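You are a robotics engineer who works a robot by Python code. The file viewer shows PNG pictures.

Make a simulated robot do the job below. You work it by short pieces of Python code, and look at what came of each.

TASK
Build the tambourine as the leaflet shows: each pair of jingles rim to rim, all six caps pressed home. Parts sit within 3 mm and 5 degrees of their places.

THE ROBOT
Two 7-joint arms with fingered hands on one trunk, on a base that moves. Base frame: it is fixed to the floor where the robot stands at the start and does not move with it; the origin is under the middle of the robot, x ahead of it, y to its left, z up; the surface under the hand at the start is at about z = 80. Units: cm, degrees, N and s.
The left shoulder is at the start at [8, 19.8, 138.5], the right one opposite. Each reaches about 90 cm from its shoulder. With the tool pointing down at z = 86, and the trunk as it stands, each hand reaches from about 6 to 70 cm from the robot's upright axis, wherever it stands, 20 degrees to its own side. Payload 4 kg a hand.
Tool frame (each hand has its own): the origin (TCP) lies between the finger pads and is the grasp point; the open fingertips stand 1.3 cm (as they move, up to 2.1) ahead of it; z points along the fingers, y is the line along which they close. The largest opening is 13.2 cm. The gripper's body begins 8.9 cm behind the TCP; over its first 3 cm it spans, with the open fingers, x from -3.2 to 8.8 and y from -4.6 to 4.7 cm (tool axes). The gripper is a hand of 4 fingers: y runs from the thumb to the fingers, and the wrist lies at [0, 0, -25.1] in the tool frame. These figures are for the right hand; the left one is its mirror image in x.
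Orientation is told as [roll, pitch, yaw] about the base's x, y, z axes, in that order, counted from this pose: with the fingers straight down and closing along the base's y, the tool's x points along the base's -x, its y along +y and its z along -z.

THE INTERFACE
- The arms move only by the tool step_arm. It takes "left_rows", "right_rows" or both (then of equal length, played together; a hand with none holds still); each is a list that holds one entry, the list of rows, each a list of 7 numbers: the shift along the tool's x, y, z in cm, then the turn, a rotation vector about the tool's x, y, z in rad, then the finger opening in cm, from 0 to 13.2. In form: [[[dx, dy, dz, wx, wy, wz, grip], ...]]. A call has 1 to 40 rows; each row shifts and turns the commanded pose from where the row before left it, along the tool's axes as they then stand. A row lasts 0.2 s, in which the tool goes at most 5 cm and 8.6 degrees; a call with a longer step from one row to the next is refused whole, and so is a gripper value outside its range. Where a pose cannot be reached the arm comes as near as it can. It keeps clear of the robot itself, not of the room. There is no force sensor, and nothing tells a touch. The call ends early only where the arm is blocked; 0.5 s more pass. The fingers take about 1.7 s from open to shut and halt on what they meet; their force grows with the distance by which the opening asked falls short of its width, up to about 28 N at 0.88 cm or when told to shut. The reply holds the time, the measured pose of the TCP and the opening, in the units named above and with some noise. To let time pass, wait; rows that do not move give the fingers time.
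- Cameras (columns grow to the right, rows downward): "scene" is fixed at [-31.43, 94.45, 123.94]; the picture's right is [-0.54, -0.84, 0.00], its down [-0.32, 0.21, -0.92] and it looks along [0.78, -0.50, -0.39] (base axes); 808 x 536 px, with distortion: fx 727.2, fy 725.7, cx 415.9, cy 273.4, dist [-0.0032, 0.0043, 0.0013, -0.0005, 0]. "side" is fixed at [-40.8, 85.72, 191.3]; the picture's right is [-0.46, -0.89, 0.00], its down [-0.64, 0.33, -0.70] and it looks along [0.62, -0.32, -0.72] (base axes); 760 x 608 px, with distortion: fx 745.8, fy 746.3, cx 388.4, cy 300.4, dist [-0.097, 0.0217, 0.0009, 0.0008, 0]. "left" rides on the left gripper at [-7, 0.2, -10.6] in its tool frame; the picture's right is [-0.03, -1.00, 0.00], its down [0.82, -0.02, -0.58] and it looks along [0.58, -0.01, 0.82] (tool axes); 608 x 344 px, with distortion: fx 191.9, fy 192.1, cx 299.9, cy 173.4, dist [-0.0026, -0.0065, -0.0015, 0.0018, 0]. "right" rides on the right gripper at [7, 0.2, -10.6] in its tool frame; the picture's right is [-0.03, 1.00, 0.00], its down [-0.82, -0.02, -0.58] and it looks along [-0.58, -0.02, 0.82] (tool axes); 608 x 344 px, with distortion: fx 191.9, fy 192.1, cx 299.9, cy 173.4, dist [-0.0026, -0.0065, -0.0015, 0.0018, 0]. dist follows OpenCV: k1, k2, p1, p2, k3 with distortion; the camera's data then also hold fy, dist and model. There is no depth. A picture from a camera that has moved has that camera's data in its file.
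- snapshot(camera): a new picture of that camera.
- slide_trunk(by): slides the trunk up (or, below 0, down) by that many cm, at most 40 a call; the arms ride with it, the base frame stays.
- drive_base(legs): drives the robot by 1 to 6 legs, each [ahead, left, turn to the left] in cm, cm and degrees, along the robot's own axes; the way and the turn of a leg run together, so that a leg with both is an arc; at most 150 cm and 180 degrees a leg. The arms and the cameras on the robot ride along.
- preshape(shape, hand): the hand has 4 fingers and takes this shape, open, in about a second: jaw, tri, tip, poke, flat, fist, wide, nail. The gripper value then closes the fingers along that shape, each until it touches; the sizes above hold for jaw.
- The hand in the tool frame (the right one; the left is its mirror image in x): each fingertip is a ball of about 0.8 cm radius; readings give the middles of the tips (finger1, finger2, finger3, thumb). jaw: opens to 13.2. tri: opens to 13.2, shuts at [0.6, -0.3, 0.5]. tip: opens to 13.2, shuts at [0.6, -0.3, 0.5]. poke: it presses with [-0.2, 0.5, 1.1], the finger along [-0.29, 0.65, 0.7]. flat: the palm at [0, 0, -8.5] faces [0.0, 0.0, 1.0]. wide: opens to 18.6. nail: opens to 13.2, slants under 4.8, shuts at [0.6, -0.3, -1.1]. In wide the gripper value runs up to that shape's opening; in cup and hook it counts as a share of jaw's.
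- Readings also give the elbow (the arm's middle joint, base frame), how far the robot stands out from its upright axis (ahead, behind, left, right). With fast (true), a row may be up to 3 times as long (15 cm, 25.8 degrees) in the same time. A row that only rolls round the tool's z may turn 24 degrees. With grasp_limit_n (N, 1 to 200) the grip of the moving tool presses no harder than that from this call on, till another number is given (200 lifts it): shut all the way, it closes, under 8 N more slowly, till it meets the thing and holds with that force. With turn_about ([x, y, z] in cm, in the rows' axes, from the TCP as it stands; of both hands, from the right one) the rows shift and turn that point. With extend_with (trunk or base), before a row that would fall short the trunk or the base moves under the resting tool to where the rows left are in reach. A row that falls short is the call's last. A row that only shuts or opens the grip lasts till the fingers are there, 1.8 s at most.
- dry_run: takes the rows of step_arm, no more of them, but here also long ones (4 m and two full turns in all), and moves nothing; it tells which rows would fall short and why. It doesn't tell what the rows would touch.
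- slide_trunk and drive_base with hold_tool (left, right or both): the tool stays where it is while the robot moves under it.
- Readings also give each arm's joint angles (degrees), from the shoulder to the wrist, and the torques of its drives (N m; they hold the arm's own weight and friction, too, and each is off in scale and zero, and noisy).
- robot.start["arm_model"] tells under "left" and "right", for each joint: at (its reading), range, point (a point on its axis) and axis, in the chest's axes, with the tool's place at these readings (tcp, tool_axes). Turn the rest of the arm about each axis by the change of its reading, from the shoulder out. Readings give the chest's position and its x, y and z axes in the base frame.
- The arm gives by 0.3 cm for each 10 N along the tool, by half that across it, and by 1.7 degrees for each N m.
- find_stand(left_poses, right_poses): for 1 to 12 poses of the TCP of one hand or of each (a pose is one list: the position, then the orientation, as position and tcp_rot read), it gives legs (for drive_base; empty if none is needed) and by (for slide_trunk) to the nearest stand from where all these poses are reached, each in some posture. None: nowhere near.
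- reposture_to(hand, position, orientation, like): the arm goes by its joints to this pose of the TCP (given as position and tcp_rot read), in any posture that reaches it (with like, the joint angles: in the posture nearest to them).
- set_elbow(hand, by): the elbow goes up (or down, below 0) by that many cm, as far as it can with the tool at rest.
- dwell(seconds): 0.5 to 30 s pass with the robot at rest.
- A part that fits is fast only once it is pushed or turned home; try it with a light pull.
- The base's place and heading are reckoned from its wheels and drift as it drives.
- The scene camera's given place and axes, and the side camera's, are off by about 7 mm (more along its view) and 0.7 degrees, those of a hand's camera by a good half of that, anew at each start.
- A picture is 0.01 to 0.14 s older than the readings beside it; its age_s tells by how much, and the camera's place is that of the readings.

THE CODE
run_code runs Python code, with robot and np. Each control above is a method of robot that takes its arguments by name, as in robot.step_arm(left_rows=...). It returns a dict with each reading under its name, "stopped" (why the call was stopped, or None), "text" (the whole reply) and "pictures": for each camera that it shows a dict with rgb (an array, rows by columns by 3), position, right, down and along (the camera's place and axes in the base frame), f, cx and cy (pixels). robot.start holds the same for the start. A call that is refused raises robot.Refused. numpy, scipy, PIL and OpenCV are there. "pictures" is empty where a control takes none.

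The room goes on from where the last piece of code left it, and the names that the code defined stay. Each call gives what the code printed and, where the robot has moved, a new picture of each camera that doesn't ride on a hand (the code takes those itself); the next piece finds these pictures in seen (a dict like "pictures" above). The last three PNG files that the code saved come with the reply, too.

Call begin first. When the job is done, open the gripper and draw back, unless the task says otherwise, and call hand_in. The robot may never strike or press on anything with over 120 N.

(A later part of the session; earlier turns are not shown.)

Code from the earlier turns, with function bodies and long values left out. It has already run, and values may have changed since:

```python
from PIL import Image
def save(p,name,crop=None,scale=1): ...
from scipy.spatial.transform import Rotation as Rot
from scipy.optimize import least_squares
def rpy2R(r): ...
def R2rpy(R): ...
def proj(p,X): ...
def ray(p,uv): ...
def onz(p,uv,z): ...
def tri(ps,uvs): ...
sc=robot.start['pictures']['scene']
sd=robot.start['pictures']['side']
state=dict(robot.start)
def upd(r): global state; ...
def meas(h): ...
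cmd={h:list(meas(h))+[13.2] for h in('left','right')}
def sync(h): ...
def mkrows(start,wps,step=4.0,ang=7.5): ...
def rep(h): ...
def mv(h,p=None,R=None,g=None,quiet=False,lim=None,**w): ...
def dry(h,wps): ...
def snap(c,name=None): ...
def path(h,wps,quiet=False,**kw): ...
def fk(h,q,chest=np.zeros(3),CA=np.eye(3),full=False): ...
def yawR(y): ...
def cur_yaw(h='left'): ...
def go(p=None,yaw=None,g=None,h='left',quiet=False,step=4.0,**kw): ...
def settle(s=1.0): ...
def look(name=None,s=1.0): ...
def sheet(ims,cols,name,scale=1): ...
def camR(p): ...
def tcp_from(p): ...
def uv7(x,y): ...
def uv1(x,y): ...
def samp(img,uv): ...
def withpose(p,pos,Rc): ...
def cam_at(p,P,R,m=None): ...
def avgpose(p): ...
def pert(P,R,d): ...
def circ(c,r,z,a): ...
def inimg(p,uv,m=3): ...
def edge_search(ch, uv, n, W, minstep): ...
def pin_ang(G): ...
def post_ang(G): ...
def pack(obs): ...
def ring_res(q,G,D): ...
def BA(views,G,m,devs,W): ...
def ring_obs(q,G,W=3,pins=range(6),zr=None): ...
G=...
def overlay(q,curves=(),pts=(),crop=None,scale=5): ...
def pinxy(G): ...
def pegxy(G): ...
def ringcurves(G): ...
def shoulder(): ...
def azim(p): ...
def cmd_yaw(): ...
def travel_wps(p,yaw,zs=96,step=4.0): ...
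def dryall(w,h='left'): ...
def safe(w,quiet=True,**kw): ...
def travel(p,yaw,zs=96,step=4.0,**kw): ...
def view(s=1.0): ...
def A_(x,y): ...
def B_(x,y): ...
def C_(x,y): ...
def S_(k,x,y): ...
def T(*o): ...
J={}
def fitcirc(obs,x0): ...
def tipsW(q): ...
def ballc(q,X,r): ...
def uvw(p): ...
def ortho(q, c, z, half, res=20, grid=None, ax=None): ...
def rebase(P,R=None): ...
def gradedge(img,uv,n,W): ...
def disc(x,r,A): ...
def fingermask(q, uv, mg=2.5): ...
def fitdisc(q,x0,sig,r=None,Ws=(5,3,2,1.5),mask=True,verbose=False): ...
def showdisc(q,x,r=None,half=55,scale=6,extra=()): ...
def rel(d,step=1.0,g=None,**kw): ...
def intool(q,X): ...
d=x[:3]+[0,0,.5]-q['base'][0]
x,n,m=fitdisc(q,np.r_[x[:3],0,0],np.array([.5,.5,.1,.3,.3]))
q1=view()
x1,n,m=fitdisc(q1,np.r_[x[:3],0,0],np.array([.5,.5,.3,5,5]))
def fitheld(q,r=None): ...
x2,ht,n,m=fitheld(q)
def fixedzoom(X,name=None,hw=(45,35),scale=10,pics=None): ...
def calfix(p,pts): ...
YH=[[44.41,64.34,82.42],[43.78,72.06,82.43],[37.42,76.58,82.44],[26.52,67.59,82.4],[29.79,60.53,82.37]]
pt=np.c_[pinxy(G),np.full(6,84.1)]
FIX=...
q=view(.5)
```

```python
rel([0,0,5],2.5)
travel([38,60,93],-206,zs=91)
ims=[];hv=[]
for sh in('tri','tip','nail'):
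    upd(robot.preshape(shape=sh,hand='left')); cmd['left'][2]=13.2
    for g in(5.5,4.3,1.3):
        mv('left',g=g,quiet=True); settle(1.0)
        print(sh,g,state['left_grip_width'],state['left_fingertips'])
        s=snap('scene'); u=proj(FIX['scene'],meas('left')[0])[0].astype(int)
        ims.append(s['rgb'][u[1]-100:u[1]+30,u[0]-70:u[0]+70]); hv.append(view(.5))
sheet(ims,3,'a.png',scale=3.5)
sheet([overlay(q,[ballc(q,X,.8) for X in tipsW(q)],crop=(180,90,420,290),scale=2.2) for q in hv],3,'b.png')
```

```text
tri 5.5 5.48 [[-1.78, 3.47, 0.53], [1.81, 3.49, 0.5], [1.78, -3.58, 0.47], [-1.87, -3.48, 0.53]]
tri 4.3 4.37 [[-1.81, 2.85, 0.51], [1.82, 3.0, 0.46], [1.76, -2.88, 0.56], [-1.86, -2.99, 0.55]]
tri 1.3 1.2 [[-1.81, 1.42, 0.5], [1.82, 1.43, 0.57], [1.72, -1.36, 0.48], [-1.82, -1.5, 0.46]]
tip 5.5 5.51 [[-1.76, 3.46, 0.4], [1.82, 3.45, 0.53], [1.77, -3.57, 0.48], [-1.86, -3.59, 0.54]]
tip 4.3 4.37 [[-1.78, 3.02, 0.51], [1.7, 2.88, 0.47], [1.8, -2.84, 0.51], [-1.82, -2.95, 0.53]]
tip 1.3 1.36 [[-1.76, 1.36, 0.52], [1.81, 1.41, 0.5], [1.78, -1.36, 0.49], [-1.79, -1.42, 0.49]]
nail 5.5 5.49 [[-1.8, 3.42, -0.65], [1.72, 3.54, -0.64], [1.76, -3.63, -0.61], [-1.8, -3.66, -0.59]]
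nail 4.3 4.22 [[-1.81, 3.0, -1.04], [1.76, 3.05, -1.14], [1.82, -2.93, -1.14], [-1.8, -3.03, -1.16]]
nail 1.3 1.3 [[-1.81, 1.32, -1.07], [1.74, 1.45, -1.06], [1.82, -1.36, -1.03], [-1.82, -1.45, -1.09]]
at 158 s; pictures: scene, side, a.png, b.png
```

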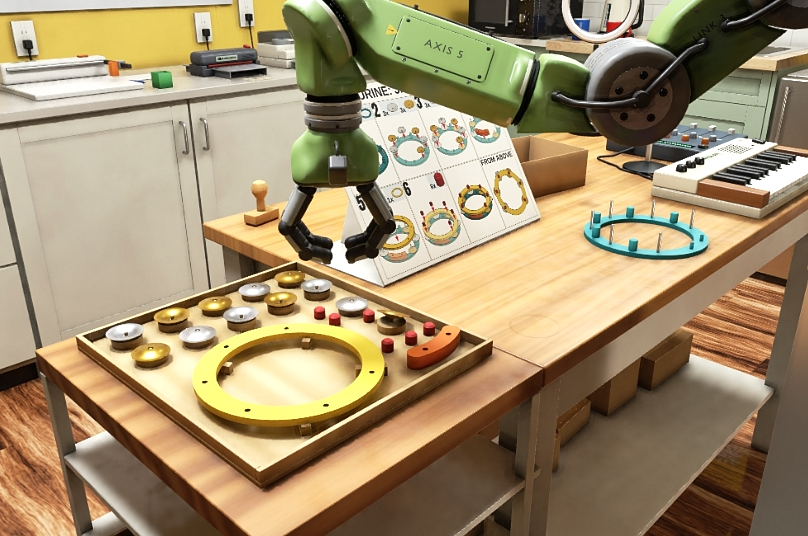

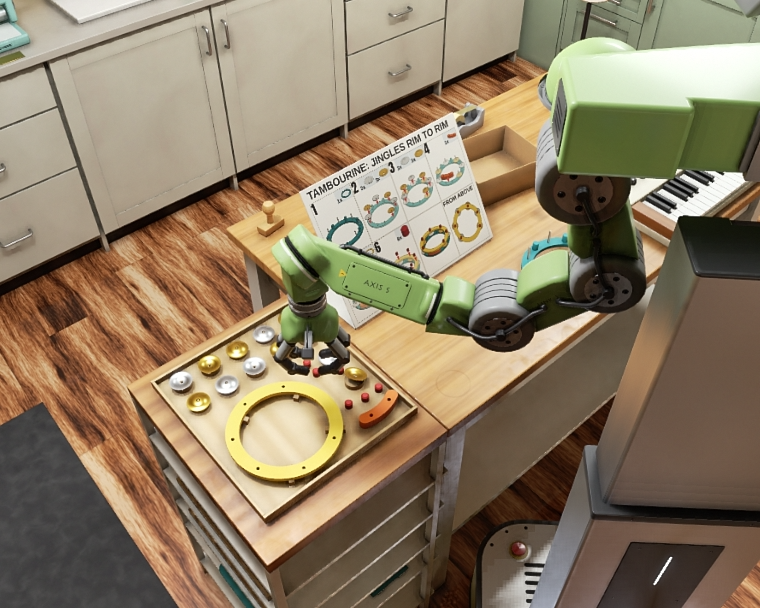

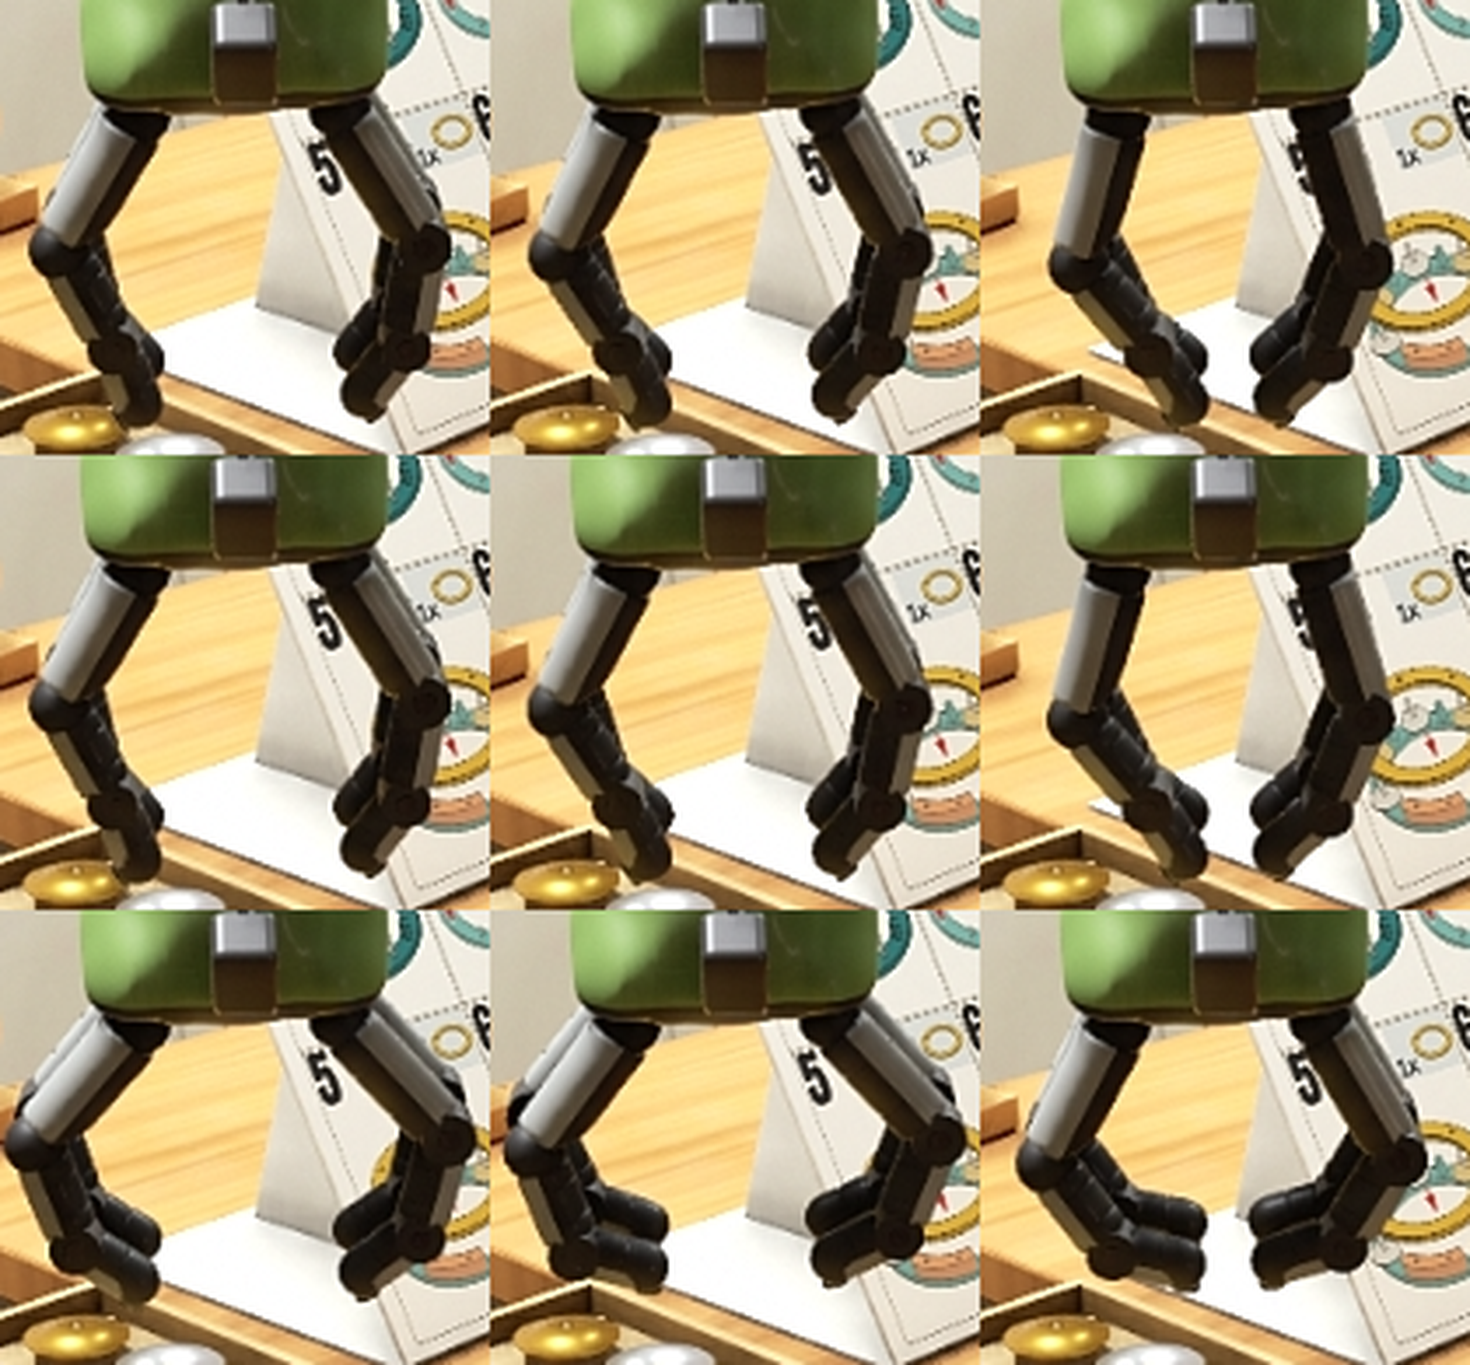

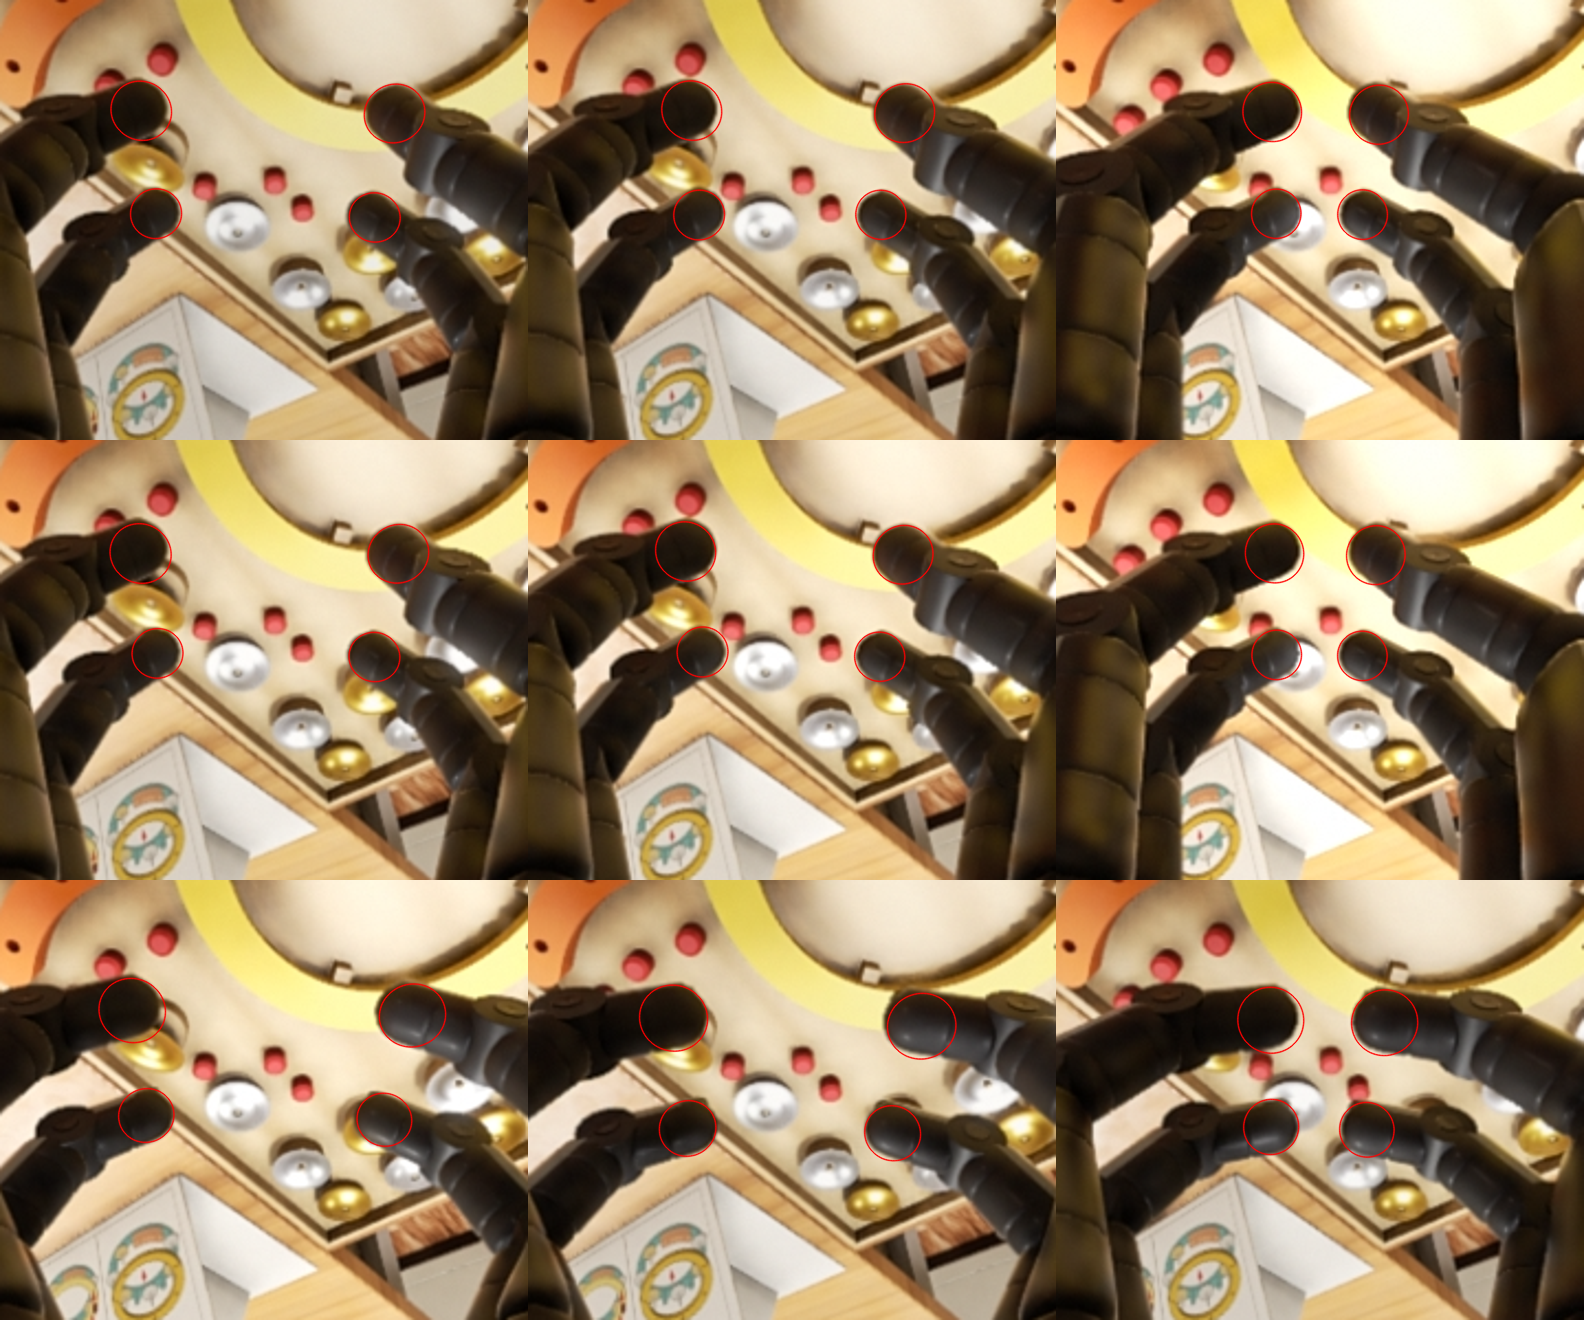

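```python
upd(robot.preshape(shape='jaw',hand='left')); cmd['left'][2]=13.2
mv('left',g=4.1,quiet=True)
k='gb2'
travel([*J[k][:2],86],-166,zs=90)
q=view(); rep('left')
x,n,m=fitdisc(q,np.r_[J[k][:2],82.1,0,0],np.array([.5,.5,.08,.3,.3])); print(x,n,m,J[k],q['base'][0])
d=x[:3]+[0,0,.7]-q['base'][0]; print(d)
rel([d[0],d[1],-1]); rel([0,0,d[2]+1],.8)
q=view(); rep('left')
x,n,m=fitdisc(q,np.r_[x[:3],0,0],np.array([.5,.5,.1,.3,.3])); print(x,n,m,intool(q,x[:3]))
ims=[showdisc(q,x,half=60,scale=5)]
for g in(3.6,3.25):
    mv('left',g=g,lim=3,quiet=True); q1=view(); print(g,state['left_grip_width'],state['left_fingertips'])
    x1,n,m=fitdisc(q1,np.r_[x[:3],0,0],np.array([.5,.5,.3,5,5])); print(x1,n,m,intool(q1,x1[:3]))
    ims.append(showdisc(q1,x1,half=60,scale=5))
sheet(ims,3,'a.png'); fixedzoom(J[k]+[0,0,1],'b.png')
```

```text
left t 164.4 p [53.63 61.23 85.94] rpy [0.3, -0.1, -166.1] err [ 0.16 -0.13 -0.06] rot [-0.32  0.02 -0.1 ] grip 4.14 q [70.4, 10.6, 38.5, 41.7, 36.1, -110.8, -79.5]
[53.6  61.35 82.    0.2   0.31] 62 0.07691056493435494 [53.47 61.36 81.72] [53.62 61.34 85.94]
[-0.02  0.01 -3.24]
left t 167.1 p [53.43 61.35 82.68] rpy [0.3, -0.1, -166.1] err [-0.01 -0.01 -0.08] rot [-0.32  0.02 -0.1 ] grip 4.14 q [70.7, 13.4, 32.9, 39.6, 32.8, -104.0, -83.1]
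[53.62 61.28 81.95  0.07  0.01] 57 0.08321389448465233 [0.08 0.19 0.72]
3.6 3.69 [[-1.82, 2.63, 0.5], [1.78, 2.5, 0.48], [1.85, -2.59, 0.49], [-1.84, -2.63, 0.48]]
[53.58 61.31 81.96 -0.11  0.07] 54 0.08645000822083262 [0.05 0.15 0.7 ]
3.25 3.18 [[-1.75, 2.48, 0.49], [1.77, 2.36, 0.5], [1.76, -2.43, 0.47], [-1.82, -2.52, 0.64]]
[53.55 61.37 81.95 -0.01  0.13] 34 0.08901022232264631 [0.06 0.08 0.72]
at 171 s; pictures: scene, side, a.png, b.png
```

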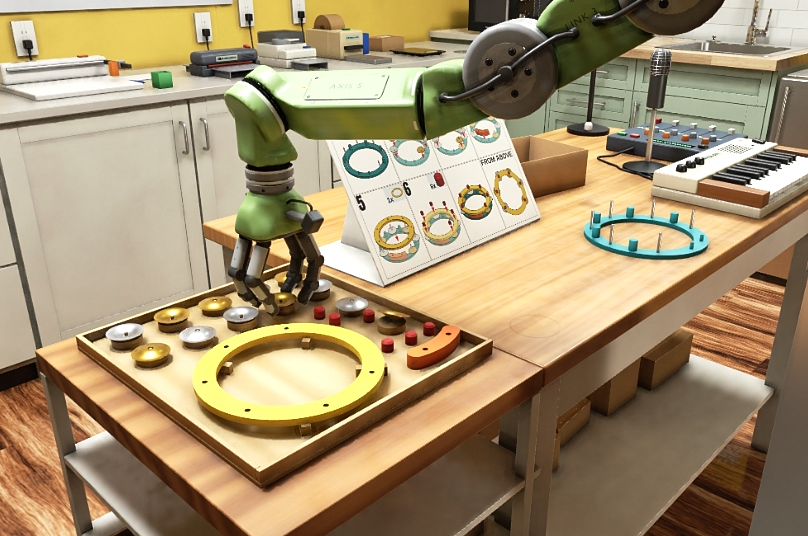

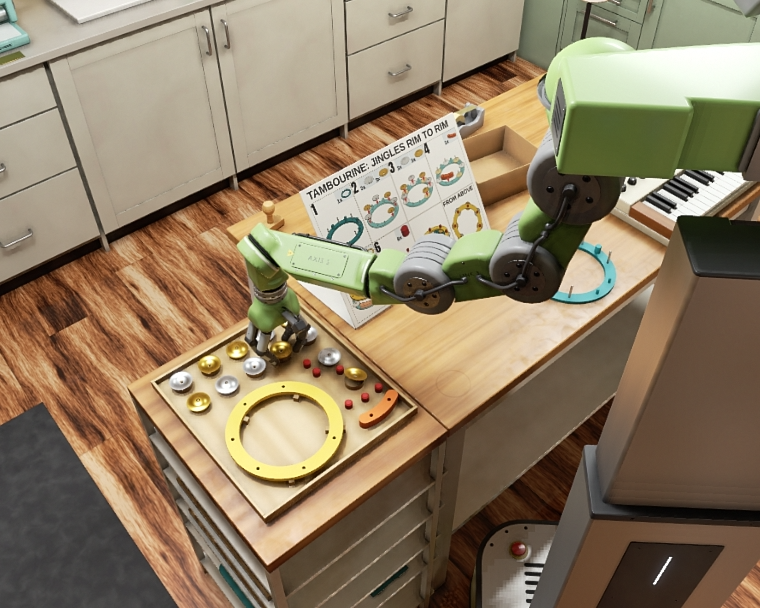

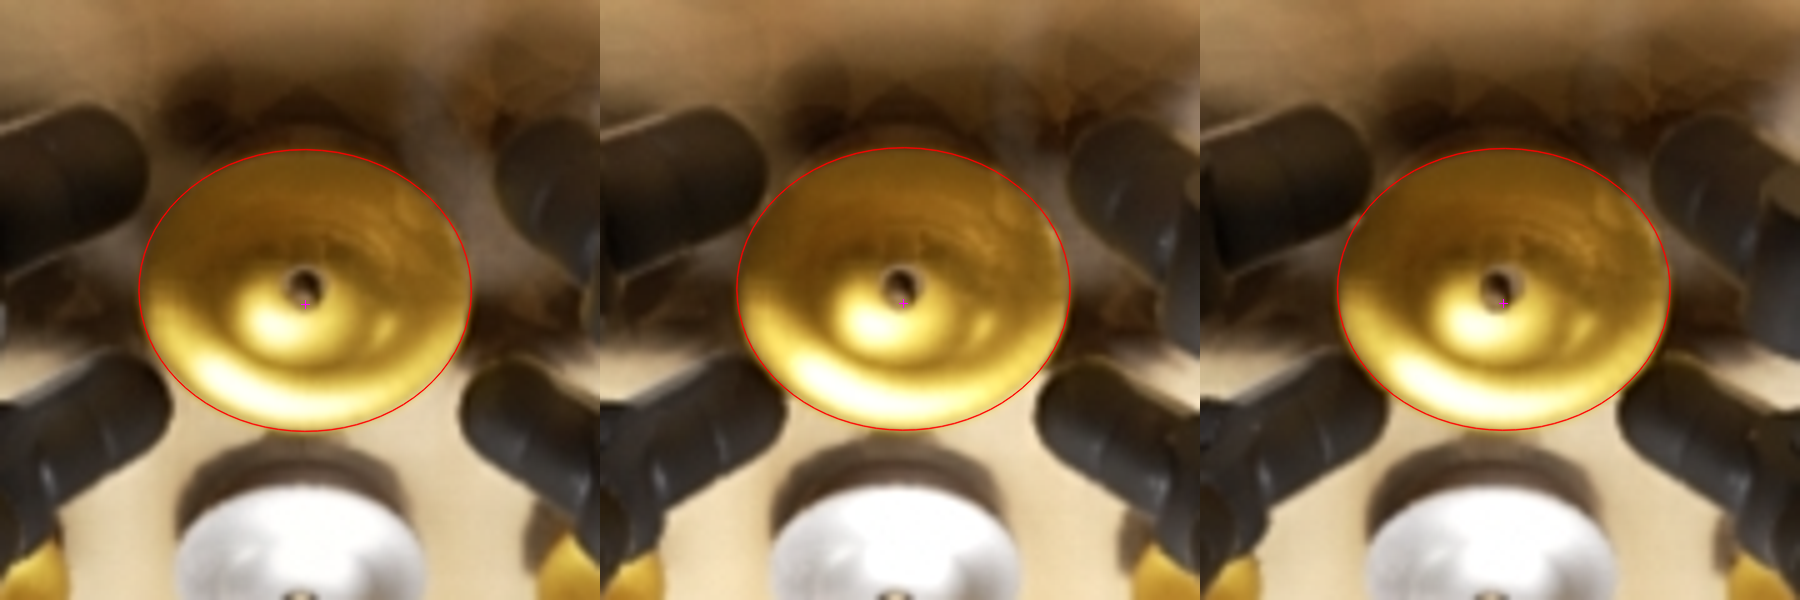

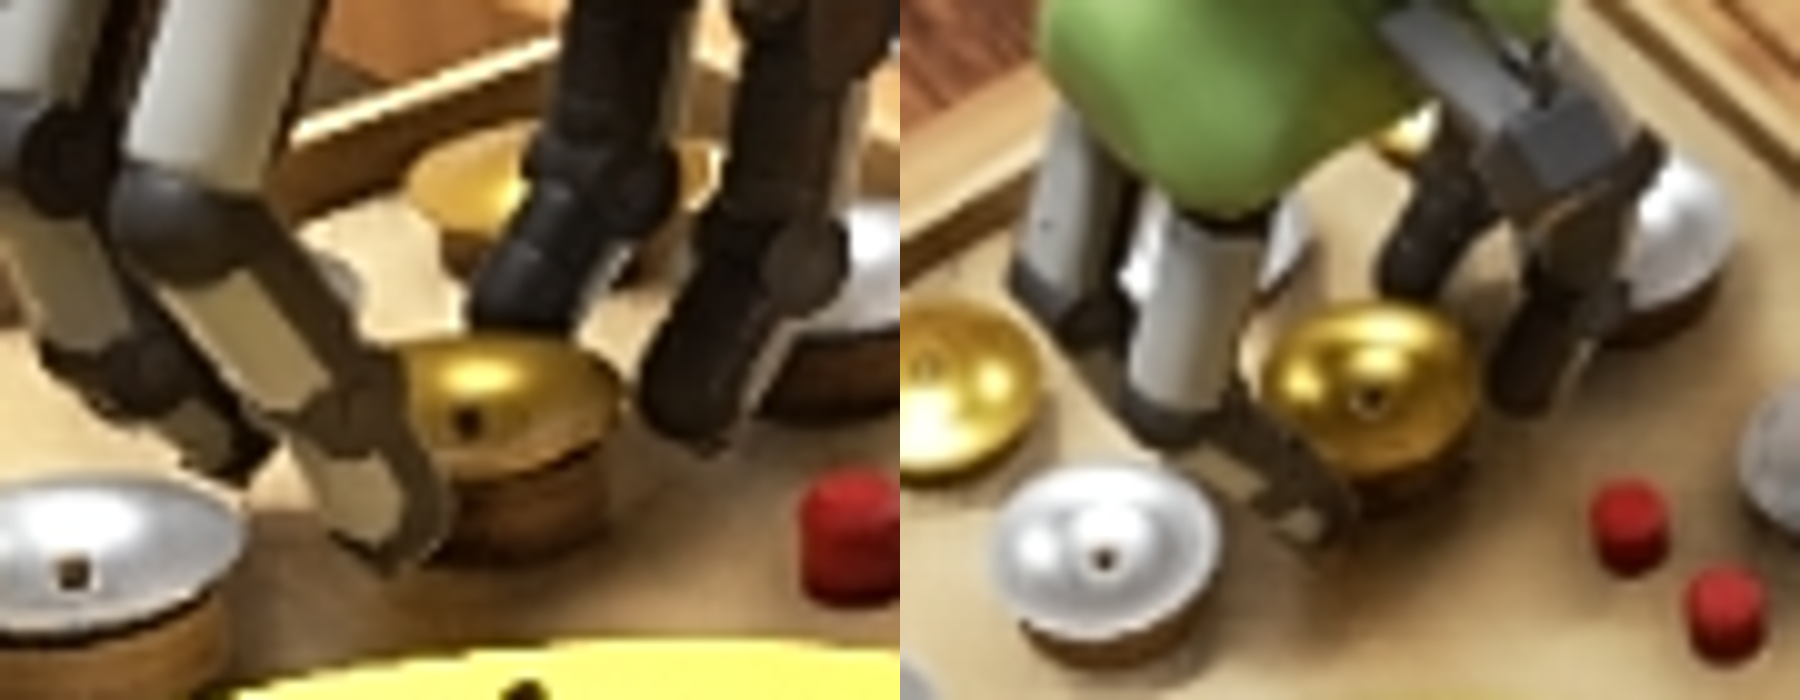

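```python
P,R=q1['base']; rel(R@np.array([.06,.12,0.05]))
ims=[]
def chk(tag):
    global x1,q1
    q1=view(); P,R=q1['base']
    x1,n,m=fitdisc(q1,np.r_[x1[:3],0,0],np.array([.5,.5,.5,8,8]),Ws=(7,5,3,2,1.5)); print(tag,state['left_grip_width'],'hand',P,'disc',x1,n,round(m,2),'tool',intool(q1,x1[:3]),np.array(state['left_fingertips']).ravel())
    ims.append(showdisc(q1,x1,half=60,scale=4))
chk('centred')
mv('left',g=2.92,lim=3,quiet=True); chk('2.92')
rel([0,0,.3],.3); chk('lift')
sheet(ims,3,'a.png'); fixedzoom(J[k]+[0,0,1],'b.png')
```

```text
centred 3.18 hand [53.58 61.38 82.66] disc [53.5  61.39 82.06 -1.58  4.17] 42 0.09 tool [-0.08 -0.03  0.6 ] [-1.75  2.48  0.49  1.77  2.36  0.5   1.76 -2.43  0.47 -1.82 -2.52  0.64]
2.92 3.01 hand [53.58 61.38 82.66] disc [53.62 61.37 82.07  0.18  0.12] 41 0.12 tool [0.04 0.01 0.59] [-1.8   2.36  0.5   1.78  2.32  0.48  1.8  -2.31  0.46 -1.73 -2.32  0.5 ]
lift 3.01 hand [53.52 61.31 82.86] disc [53.61 61.31 81.94  0.65  0.05] 38 0.08 tool [0.09 0.01 0.92] [-1.8   2.36  0.5   1.78  2.32  0.48  1.8  -2.31  0.46 -1.73 -2.32  0.5 ]
at 176 s; pictures: scene, side, a.png, b.png
```

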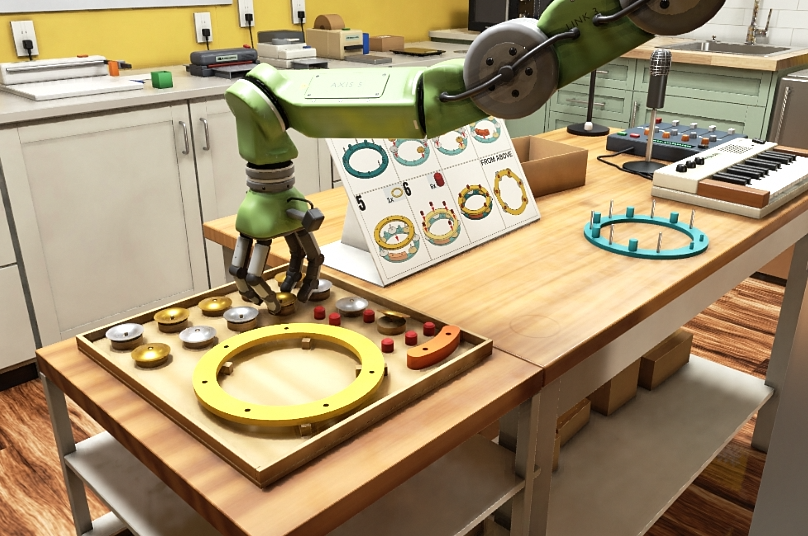

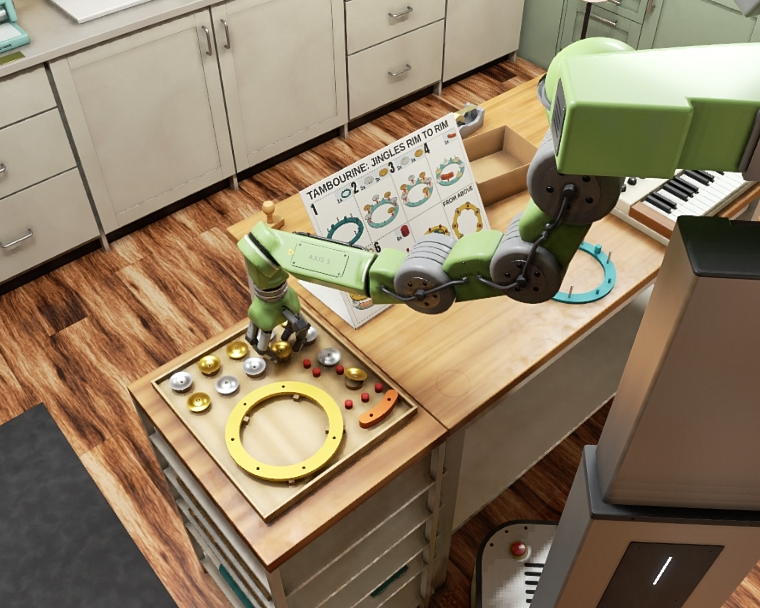

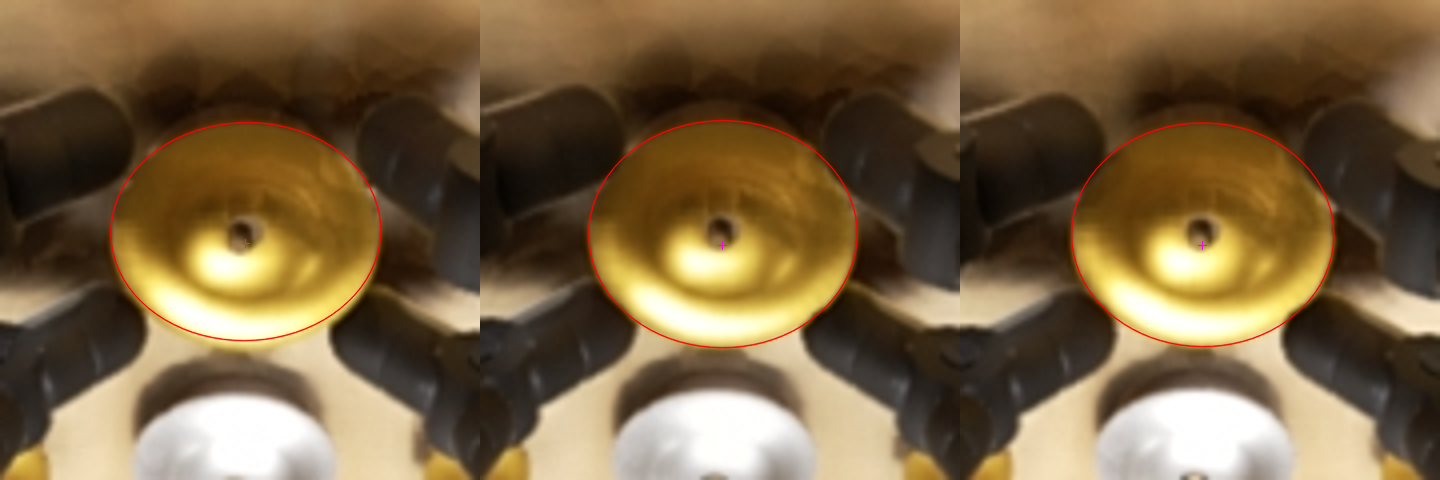

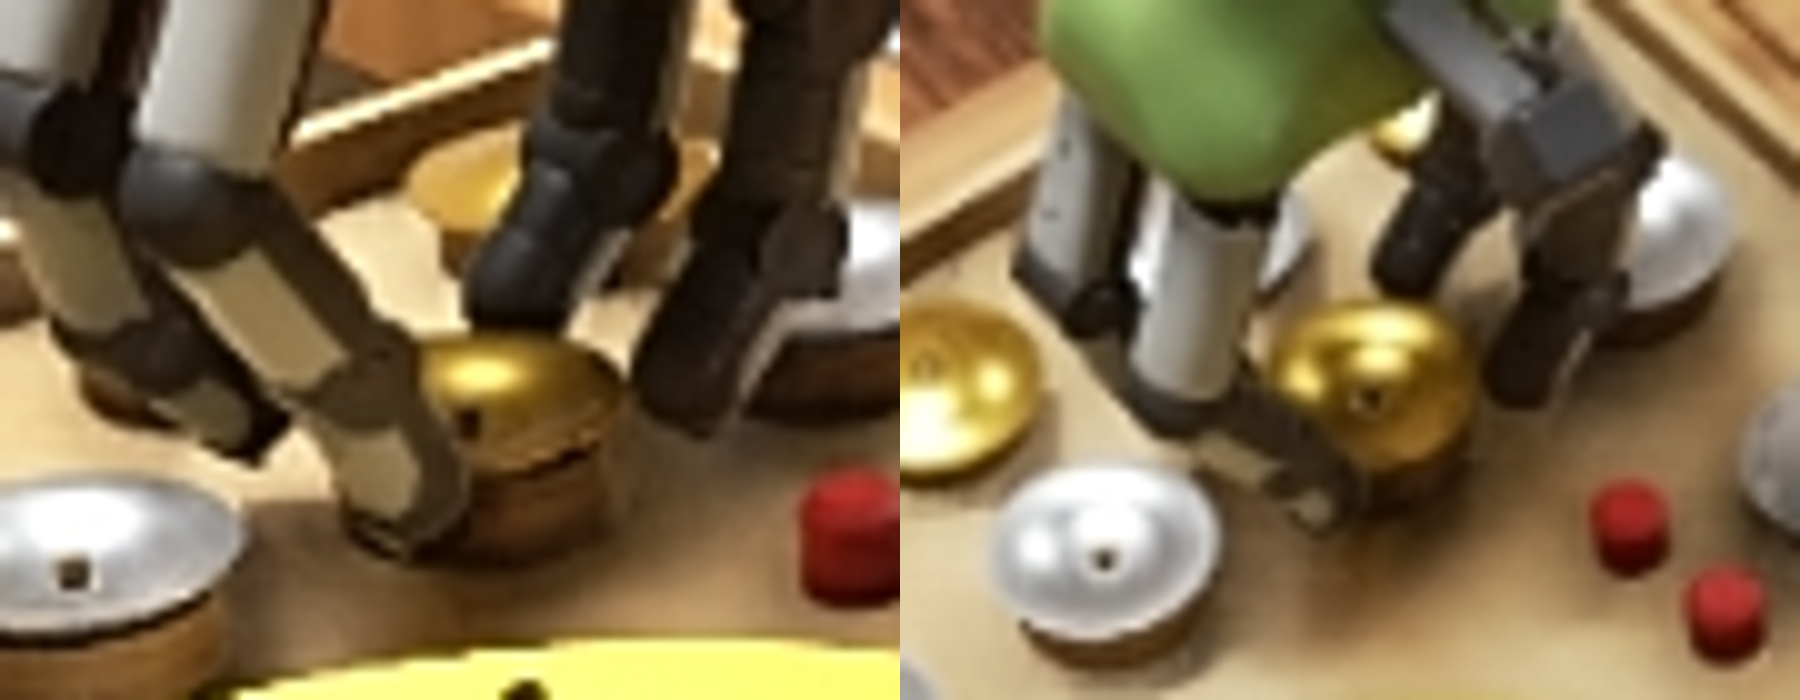

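```python
ims=[]
mv('left',g=3.5,quiet=True); rel([0,0,-.3],.3); chk('down')
mv('left',g=2.6,lim=3,quiet=True); chk('2.6')
settle(1.5); chk('2.6 later')
print(state['text'])
sheet(ims,3,'a.png'); fixedzoom(J[k]+[0,0,1],'b.png')
```

```text
down 3.52 hand [53.43 61.32 82.78] disc [53.56 61.34 82.04  0.36 -0.35] 50 0.06 tool [0.14 0.   0.74] [-1.73  2.47  0.51  1.84  2.5   0.51  1.81 -2.53  0.49 -1.79 -2.45  0.5 ]
2.6 2.81 hand [53.43 61.32 82.78] disc [53.46 61.31 82.09 -0.26  0.21] 31 0.05 tool [0.03 0.01 0.69] [-1.85  2.02  0.5   1.84  2.01  0.48  1.78 -2.    0.42 -1.91 -2.09  0.41]
2.6 later 2.81 hand [53.43 61.32 82.78] disc [53.45 61.31 82.1  -0.27  0.15] 33 0.04 tool [0.02 0.01 0.68] [-1.85  2.02  0.5   1.84  2.01  0.48  1.78 -2.    0.42 -1.91 -2.09  0.41]
time_s: 182.4
left_position: [53.35, 61.2, 82.77]
left_tcp_rot: [0.3, -0.1, -166.1]
left_grip_width: 2.81
left_shape: jaw
left_fingertips: [[-1.85, 2.02, 0.5], [1.84, 2.01, 0.48], [1.78, -2.0, 0.42], [-1.91, -2.09, 0.41]]
left_joint angles: [70.6, 13.0, 33.2, 39.8, 32.9, -104.1, -82.9]
left_joint torques: [0.09, 16.71, 13.35, 5.31, -0.06, -0.07, -0.03]
left_elbow: [29.95, 42.18, 113.9]
right_position: [11.8, -38.87, 100.89]
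right_tcp_rot: [-0.4, 0.3, -61.0]
right_grip_width: 13.18
right_shape: jaw
right_fingertips: [[1.8, 7.43, 0.56], [-1.87, 7.36, 0.5], [-1.83, -7.43, 0.54], [1.82, -7.39, 0.5]]
right_joint angles: [34.3, -16.7, 66.4, 68.4, 104.4, 165.0, 10.3]
right_joint torques: [-0.14, 8.58, 15.62, 5.01, -0.13, 0.07, 0.06]
right_elbow: [-0.17, -13.07, 114.92]
trunk travel left (down, up): [-80.0, 4.0]
robot x, y, heading: [-0.74, 17.42, -31.1]
stands out: [46.6, 27.5, 71.8, 50.2]
chest position: [-0.99, 17.68, 138.99]
chest axes: [[0.8575, -0.5145, -0.0013], [0.5145, 0.8575, -0.0008], [0.0015, 0.0, 1.0]]
at 182 s; pictures: scene, side, a.png, b.png
```

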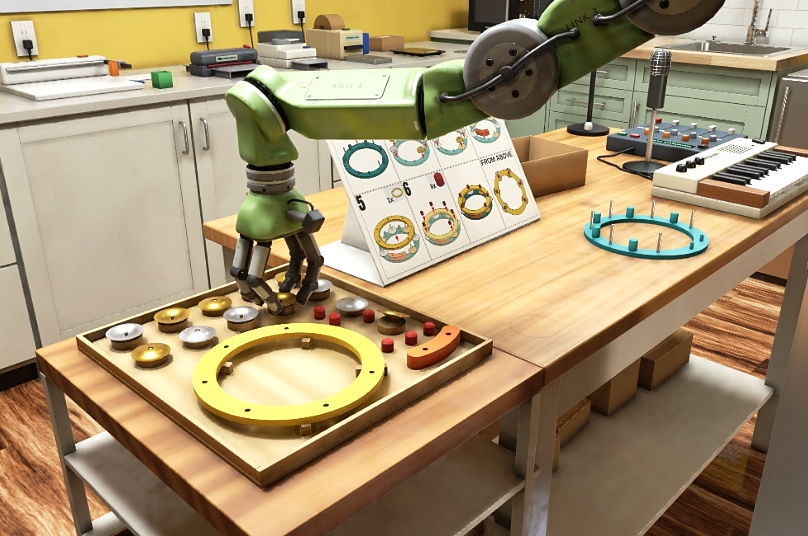

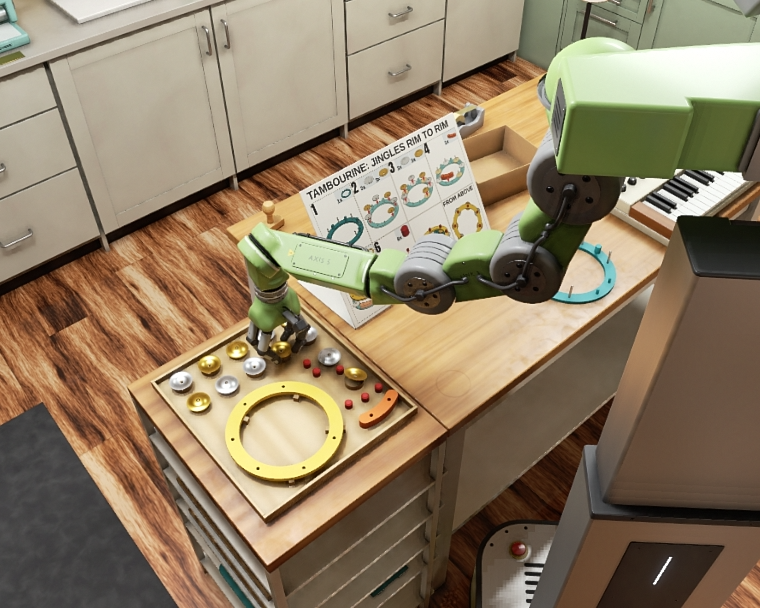

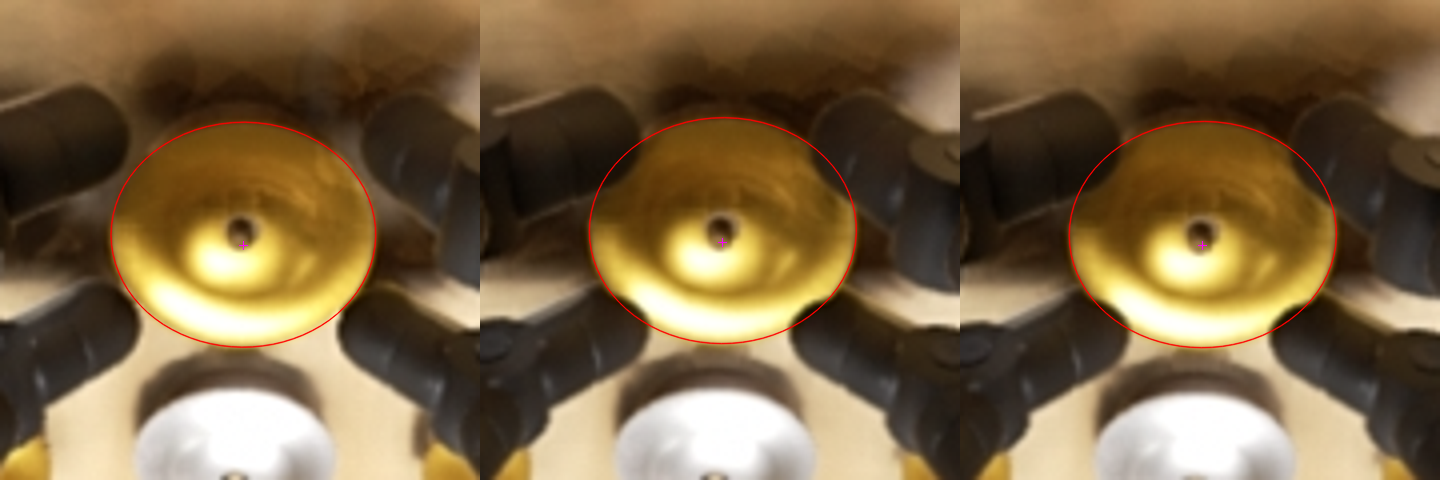

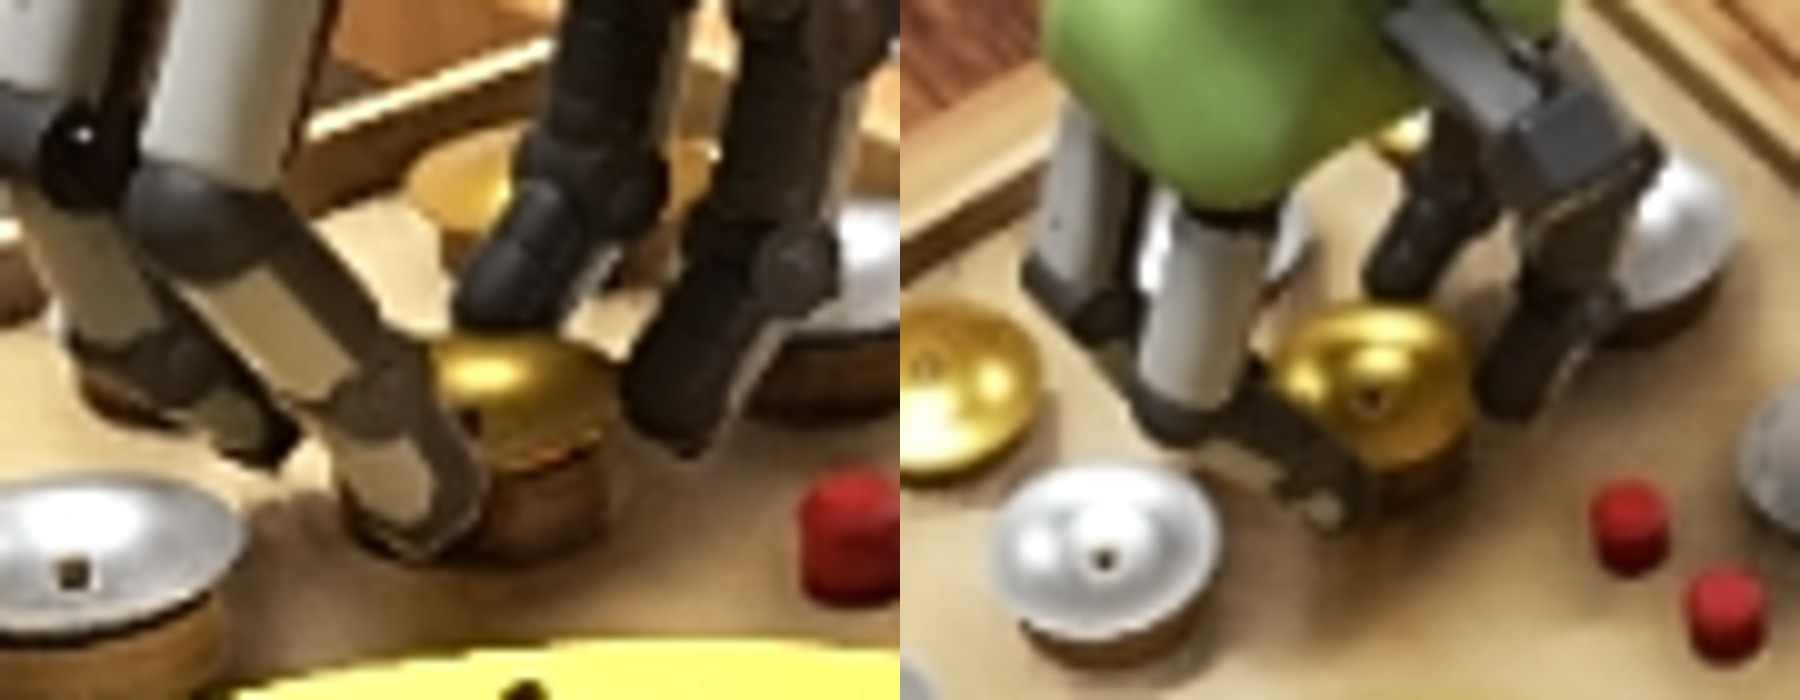

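```python
ims=[]
rel([0,0,.3],.3); x1[2]+=.3; chk('lift.3')
if abs(intool(q1,x1[:3])[2]-.68)<.2:
    rel([0,0,.7],.35); x1[2]+=.7; chk('lift1')
    settle(4); chk('later')
sheet(ims,3,'a.png'); fixedzoom(J[k]+[0,0,1],'b.png')
```

```text
lift.3 2.81 hand [53.54 61.27 82.89] disc [53.58 61.27 82.19  0.12 -0.  ] 31 0.07 tool [0.05 0.01 0.7 ] [-1.85  2.02  0.5   1.84  2.01  0.48  1.78 -2.    0.42 -1.91 -2.09  0.41]
lift1 2.81 hand [53.51 61.26 83.82] disc [53.53 61.22 83.14  0.8  -0.03] 33 0.1 tool [0.02 0.04 0.68] [-1.85  2.02  0.5   1.84  2.01  0.48  1.78 -2.    0.42 -1.91 -2.09  0.41]
later 2.81 hand [53.51 61.26 83.82] disc [53.53 61.23 83.14  0.69 -0.19] 31 0.07 tool [0.02 0.03 0.68] [-1.85  2.02  0.5   1.84  2.01  0.48  1.78 -2.    0.42 -1.91 -2.09  0.41]
at 191 s; pictures: scene, side, a.png, b.png
```

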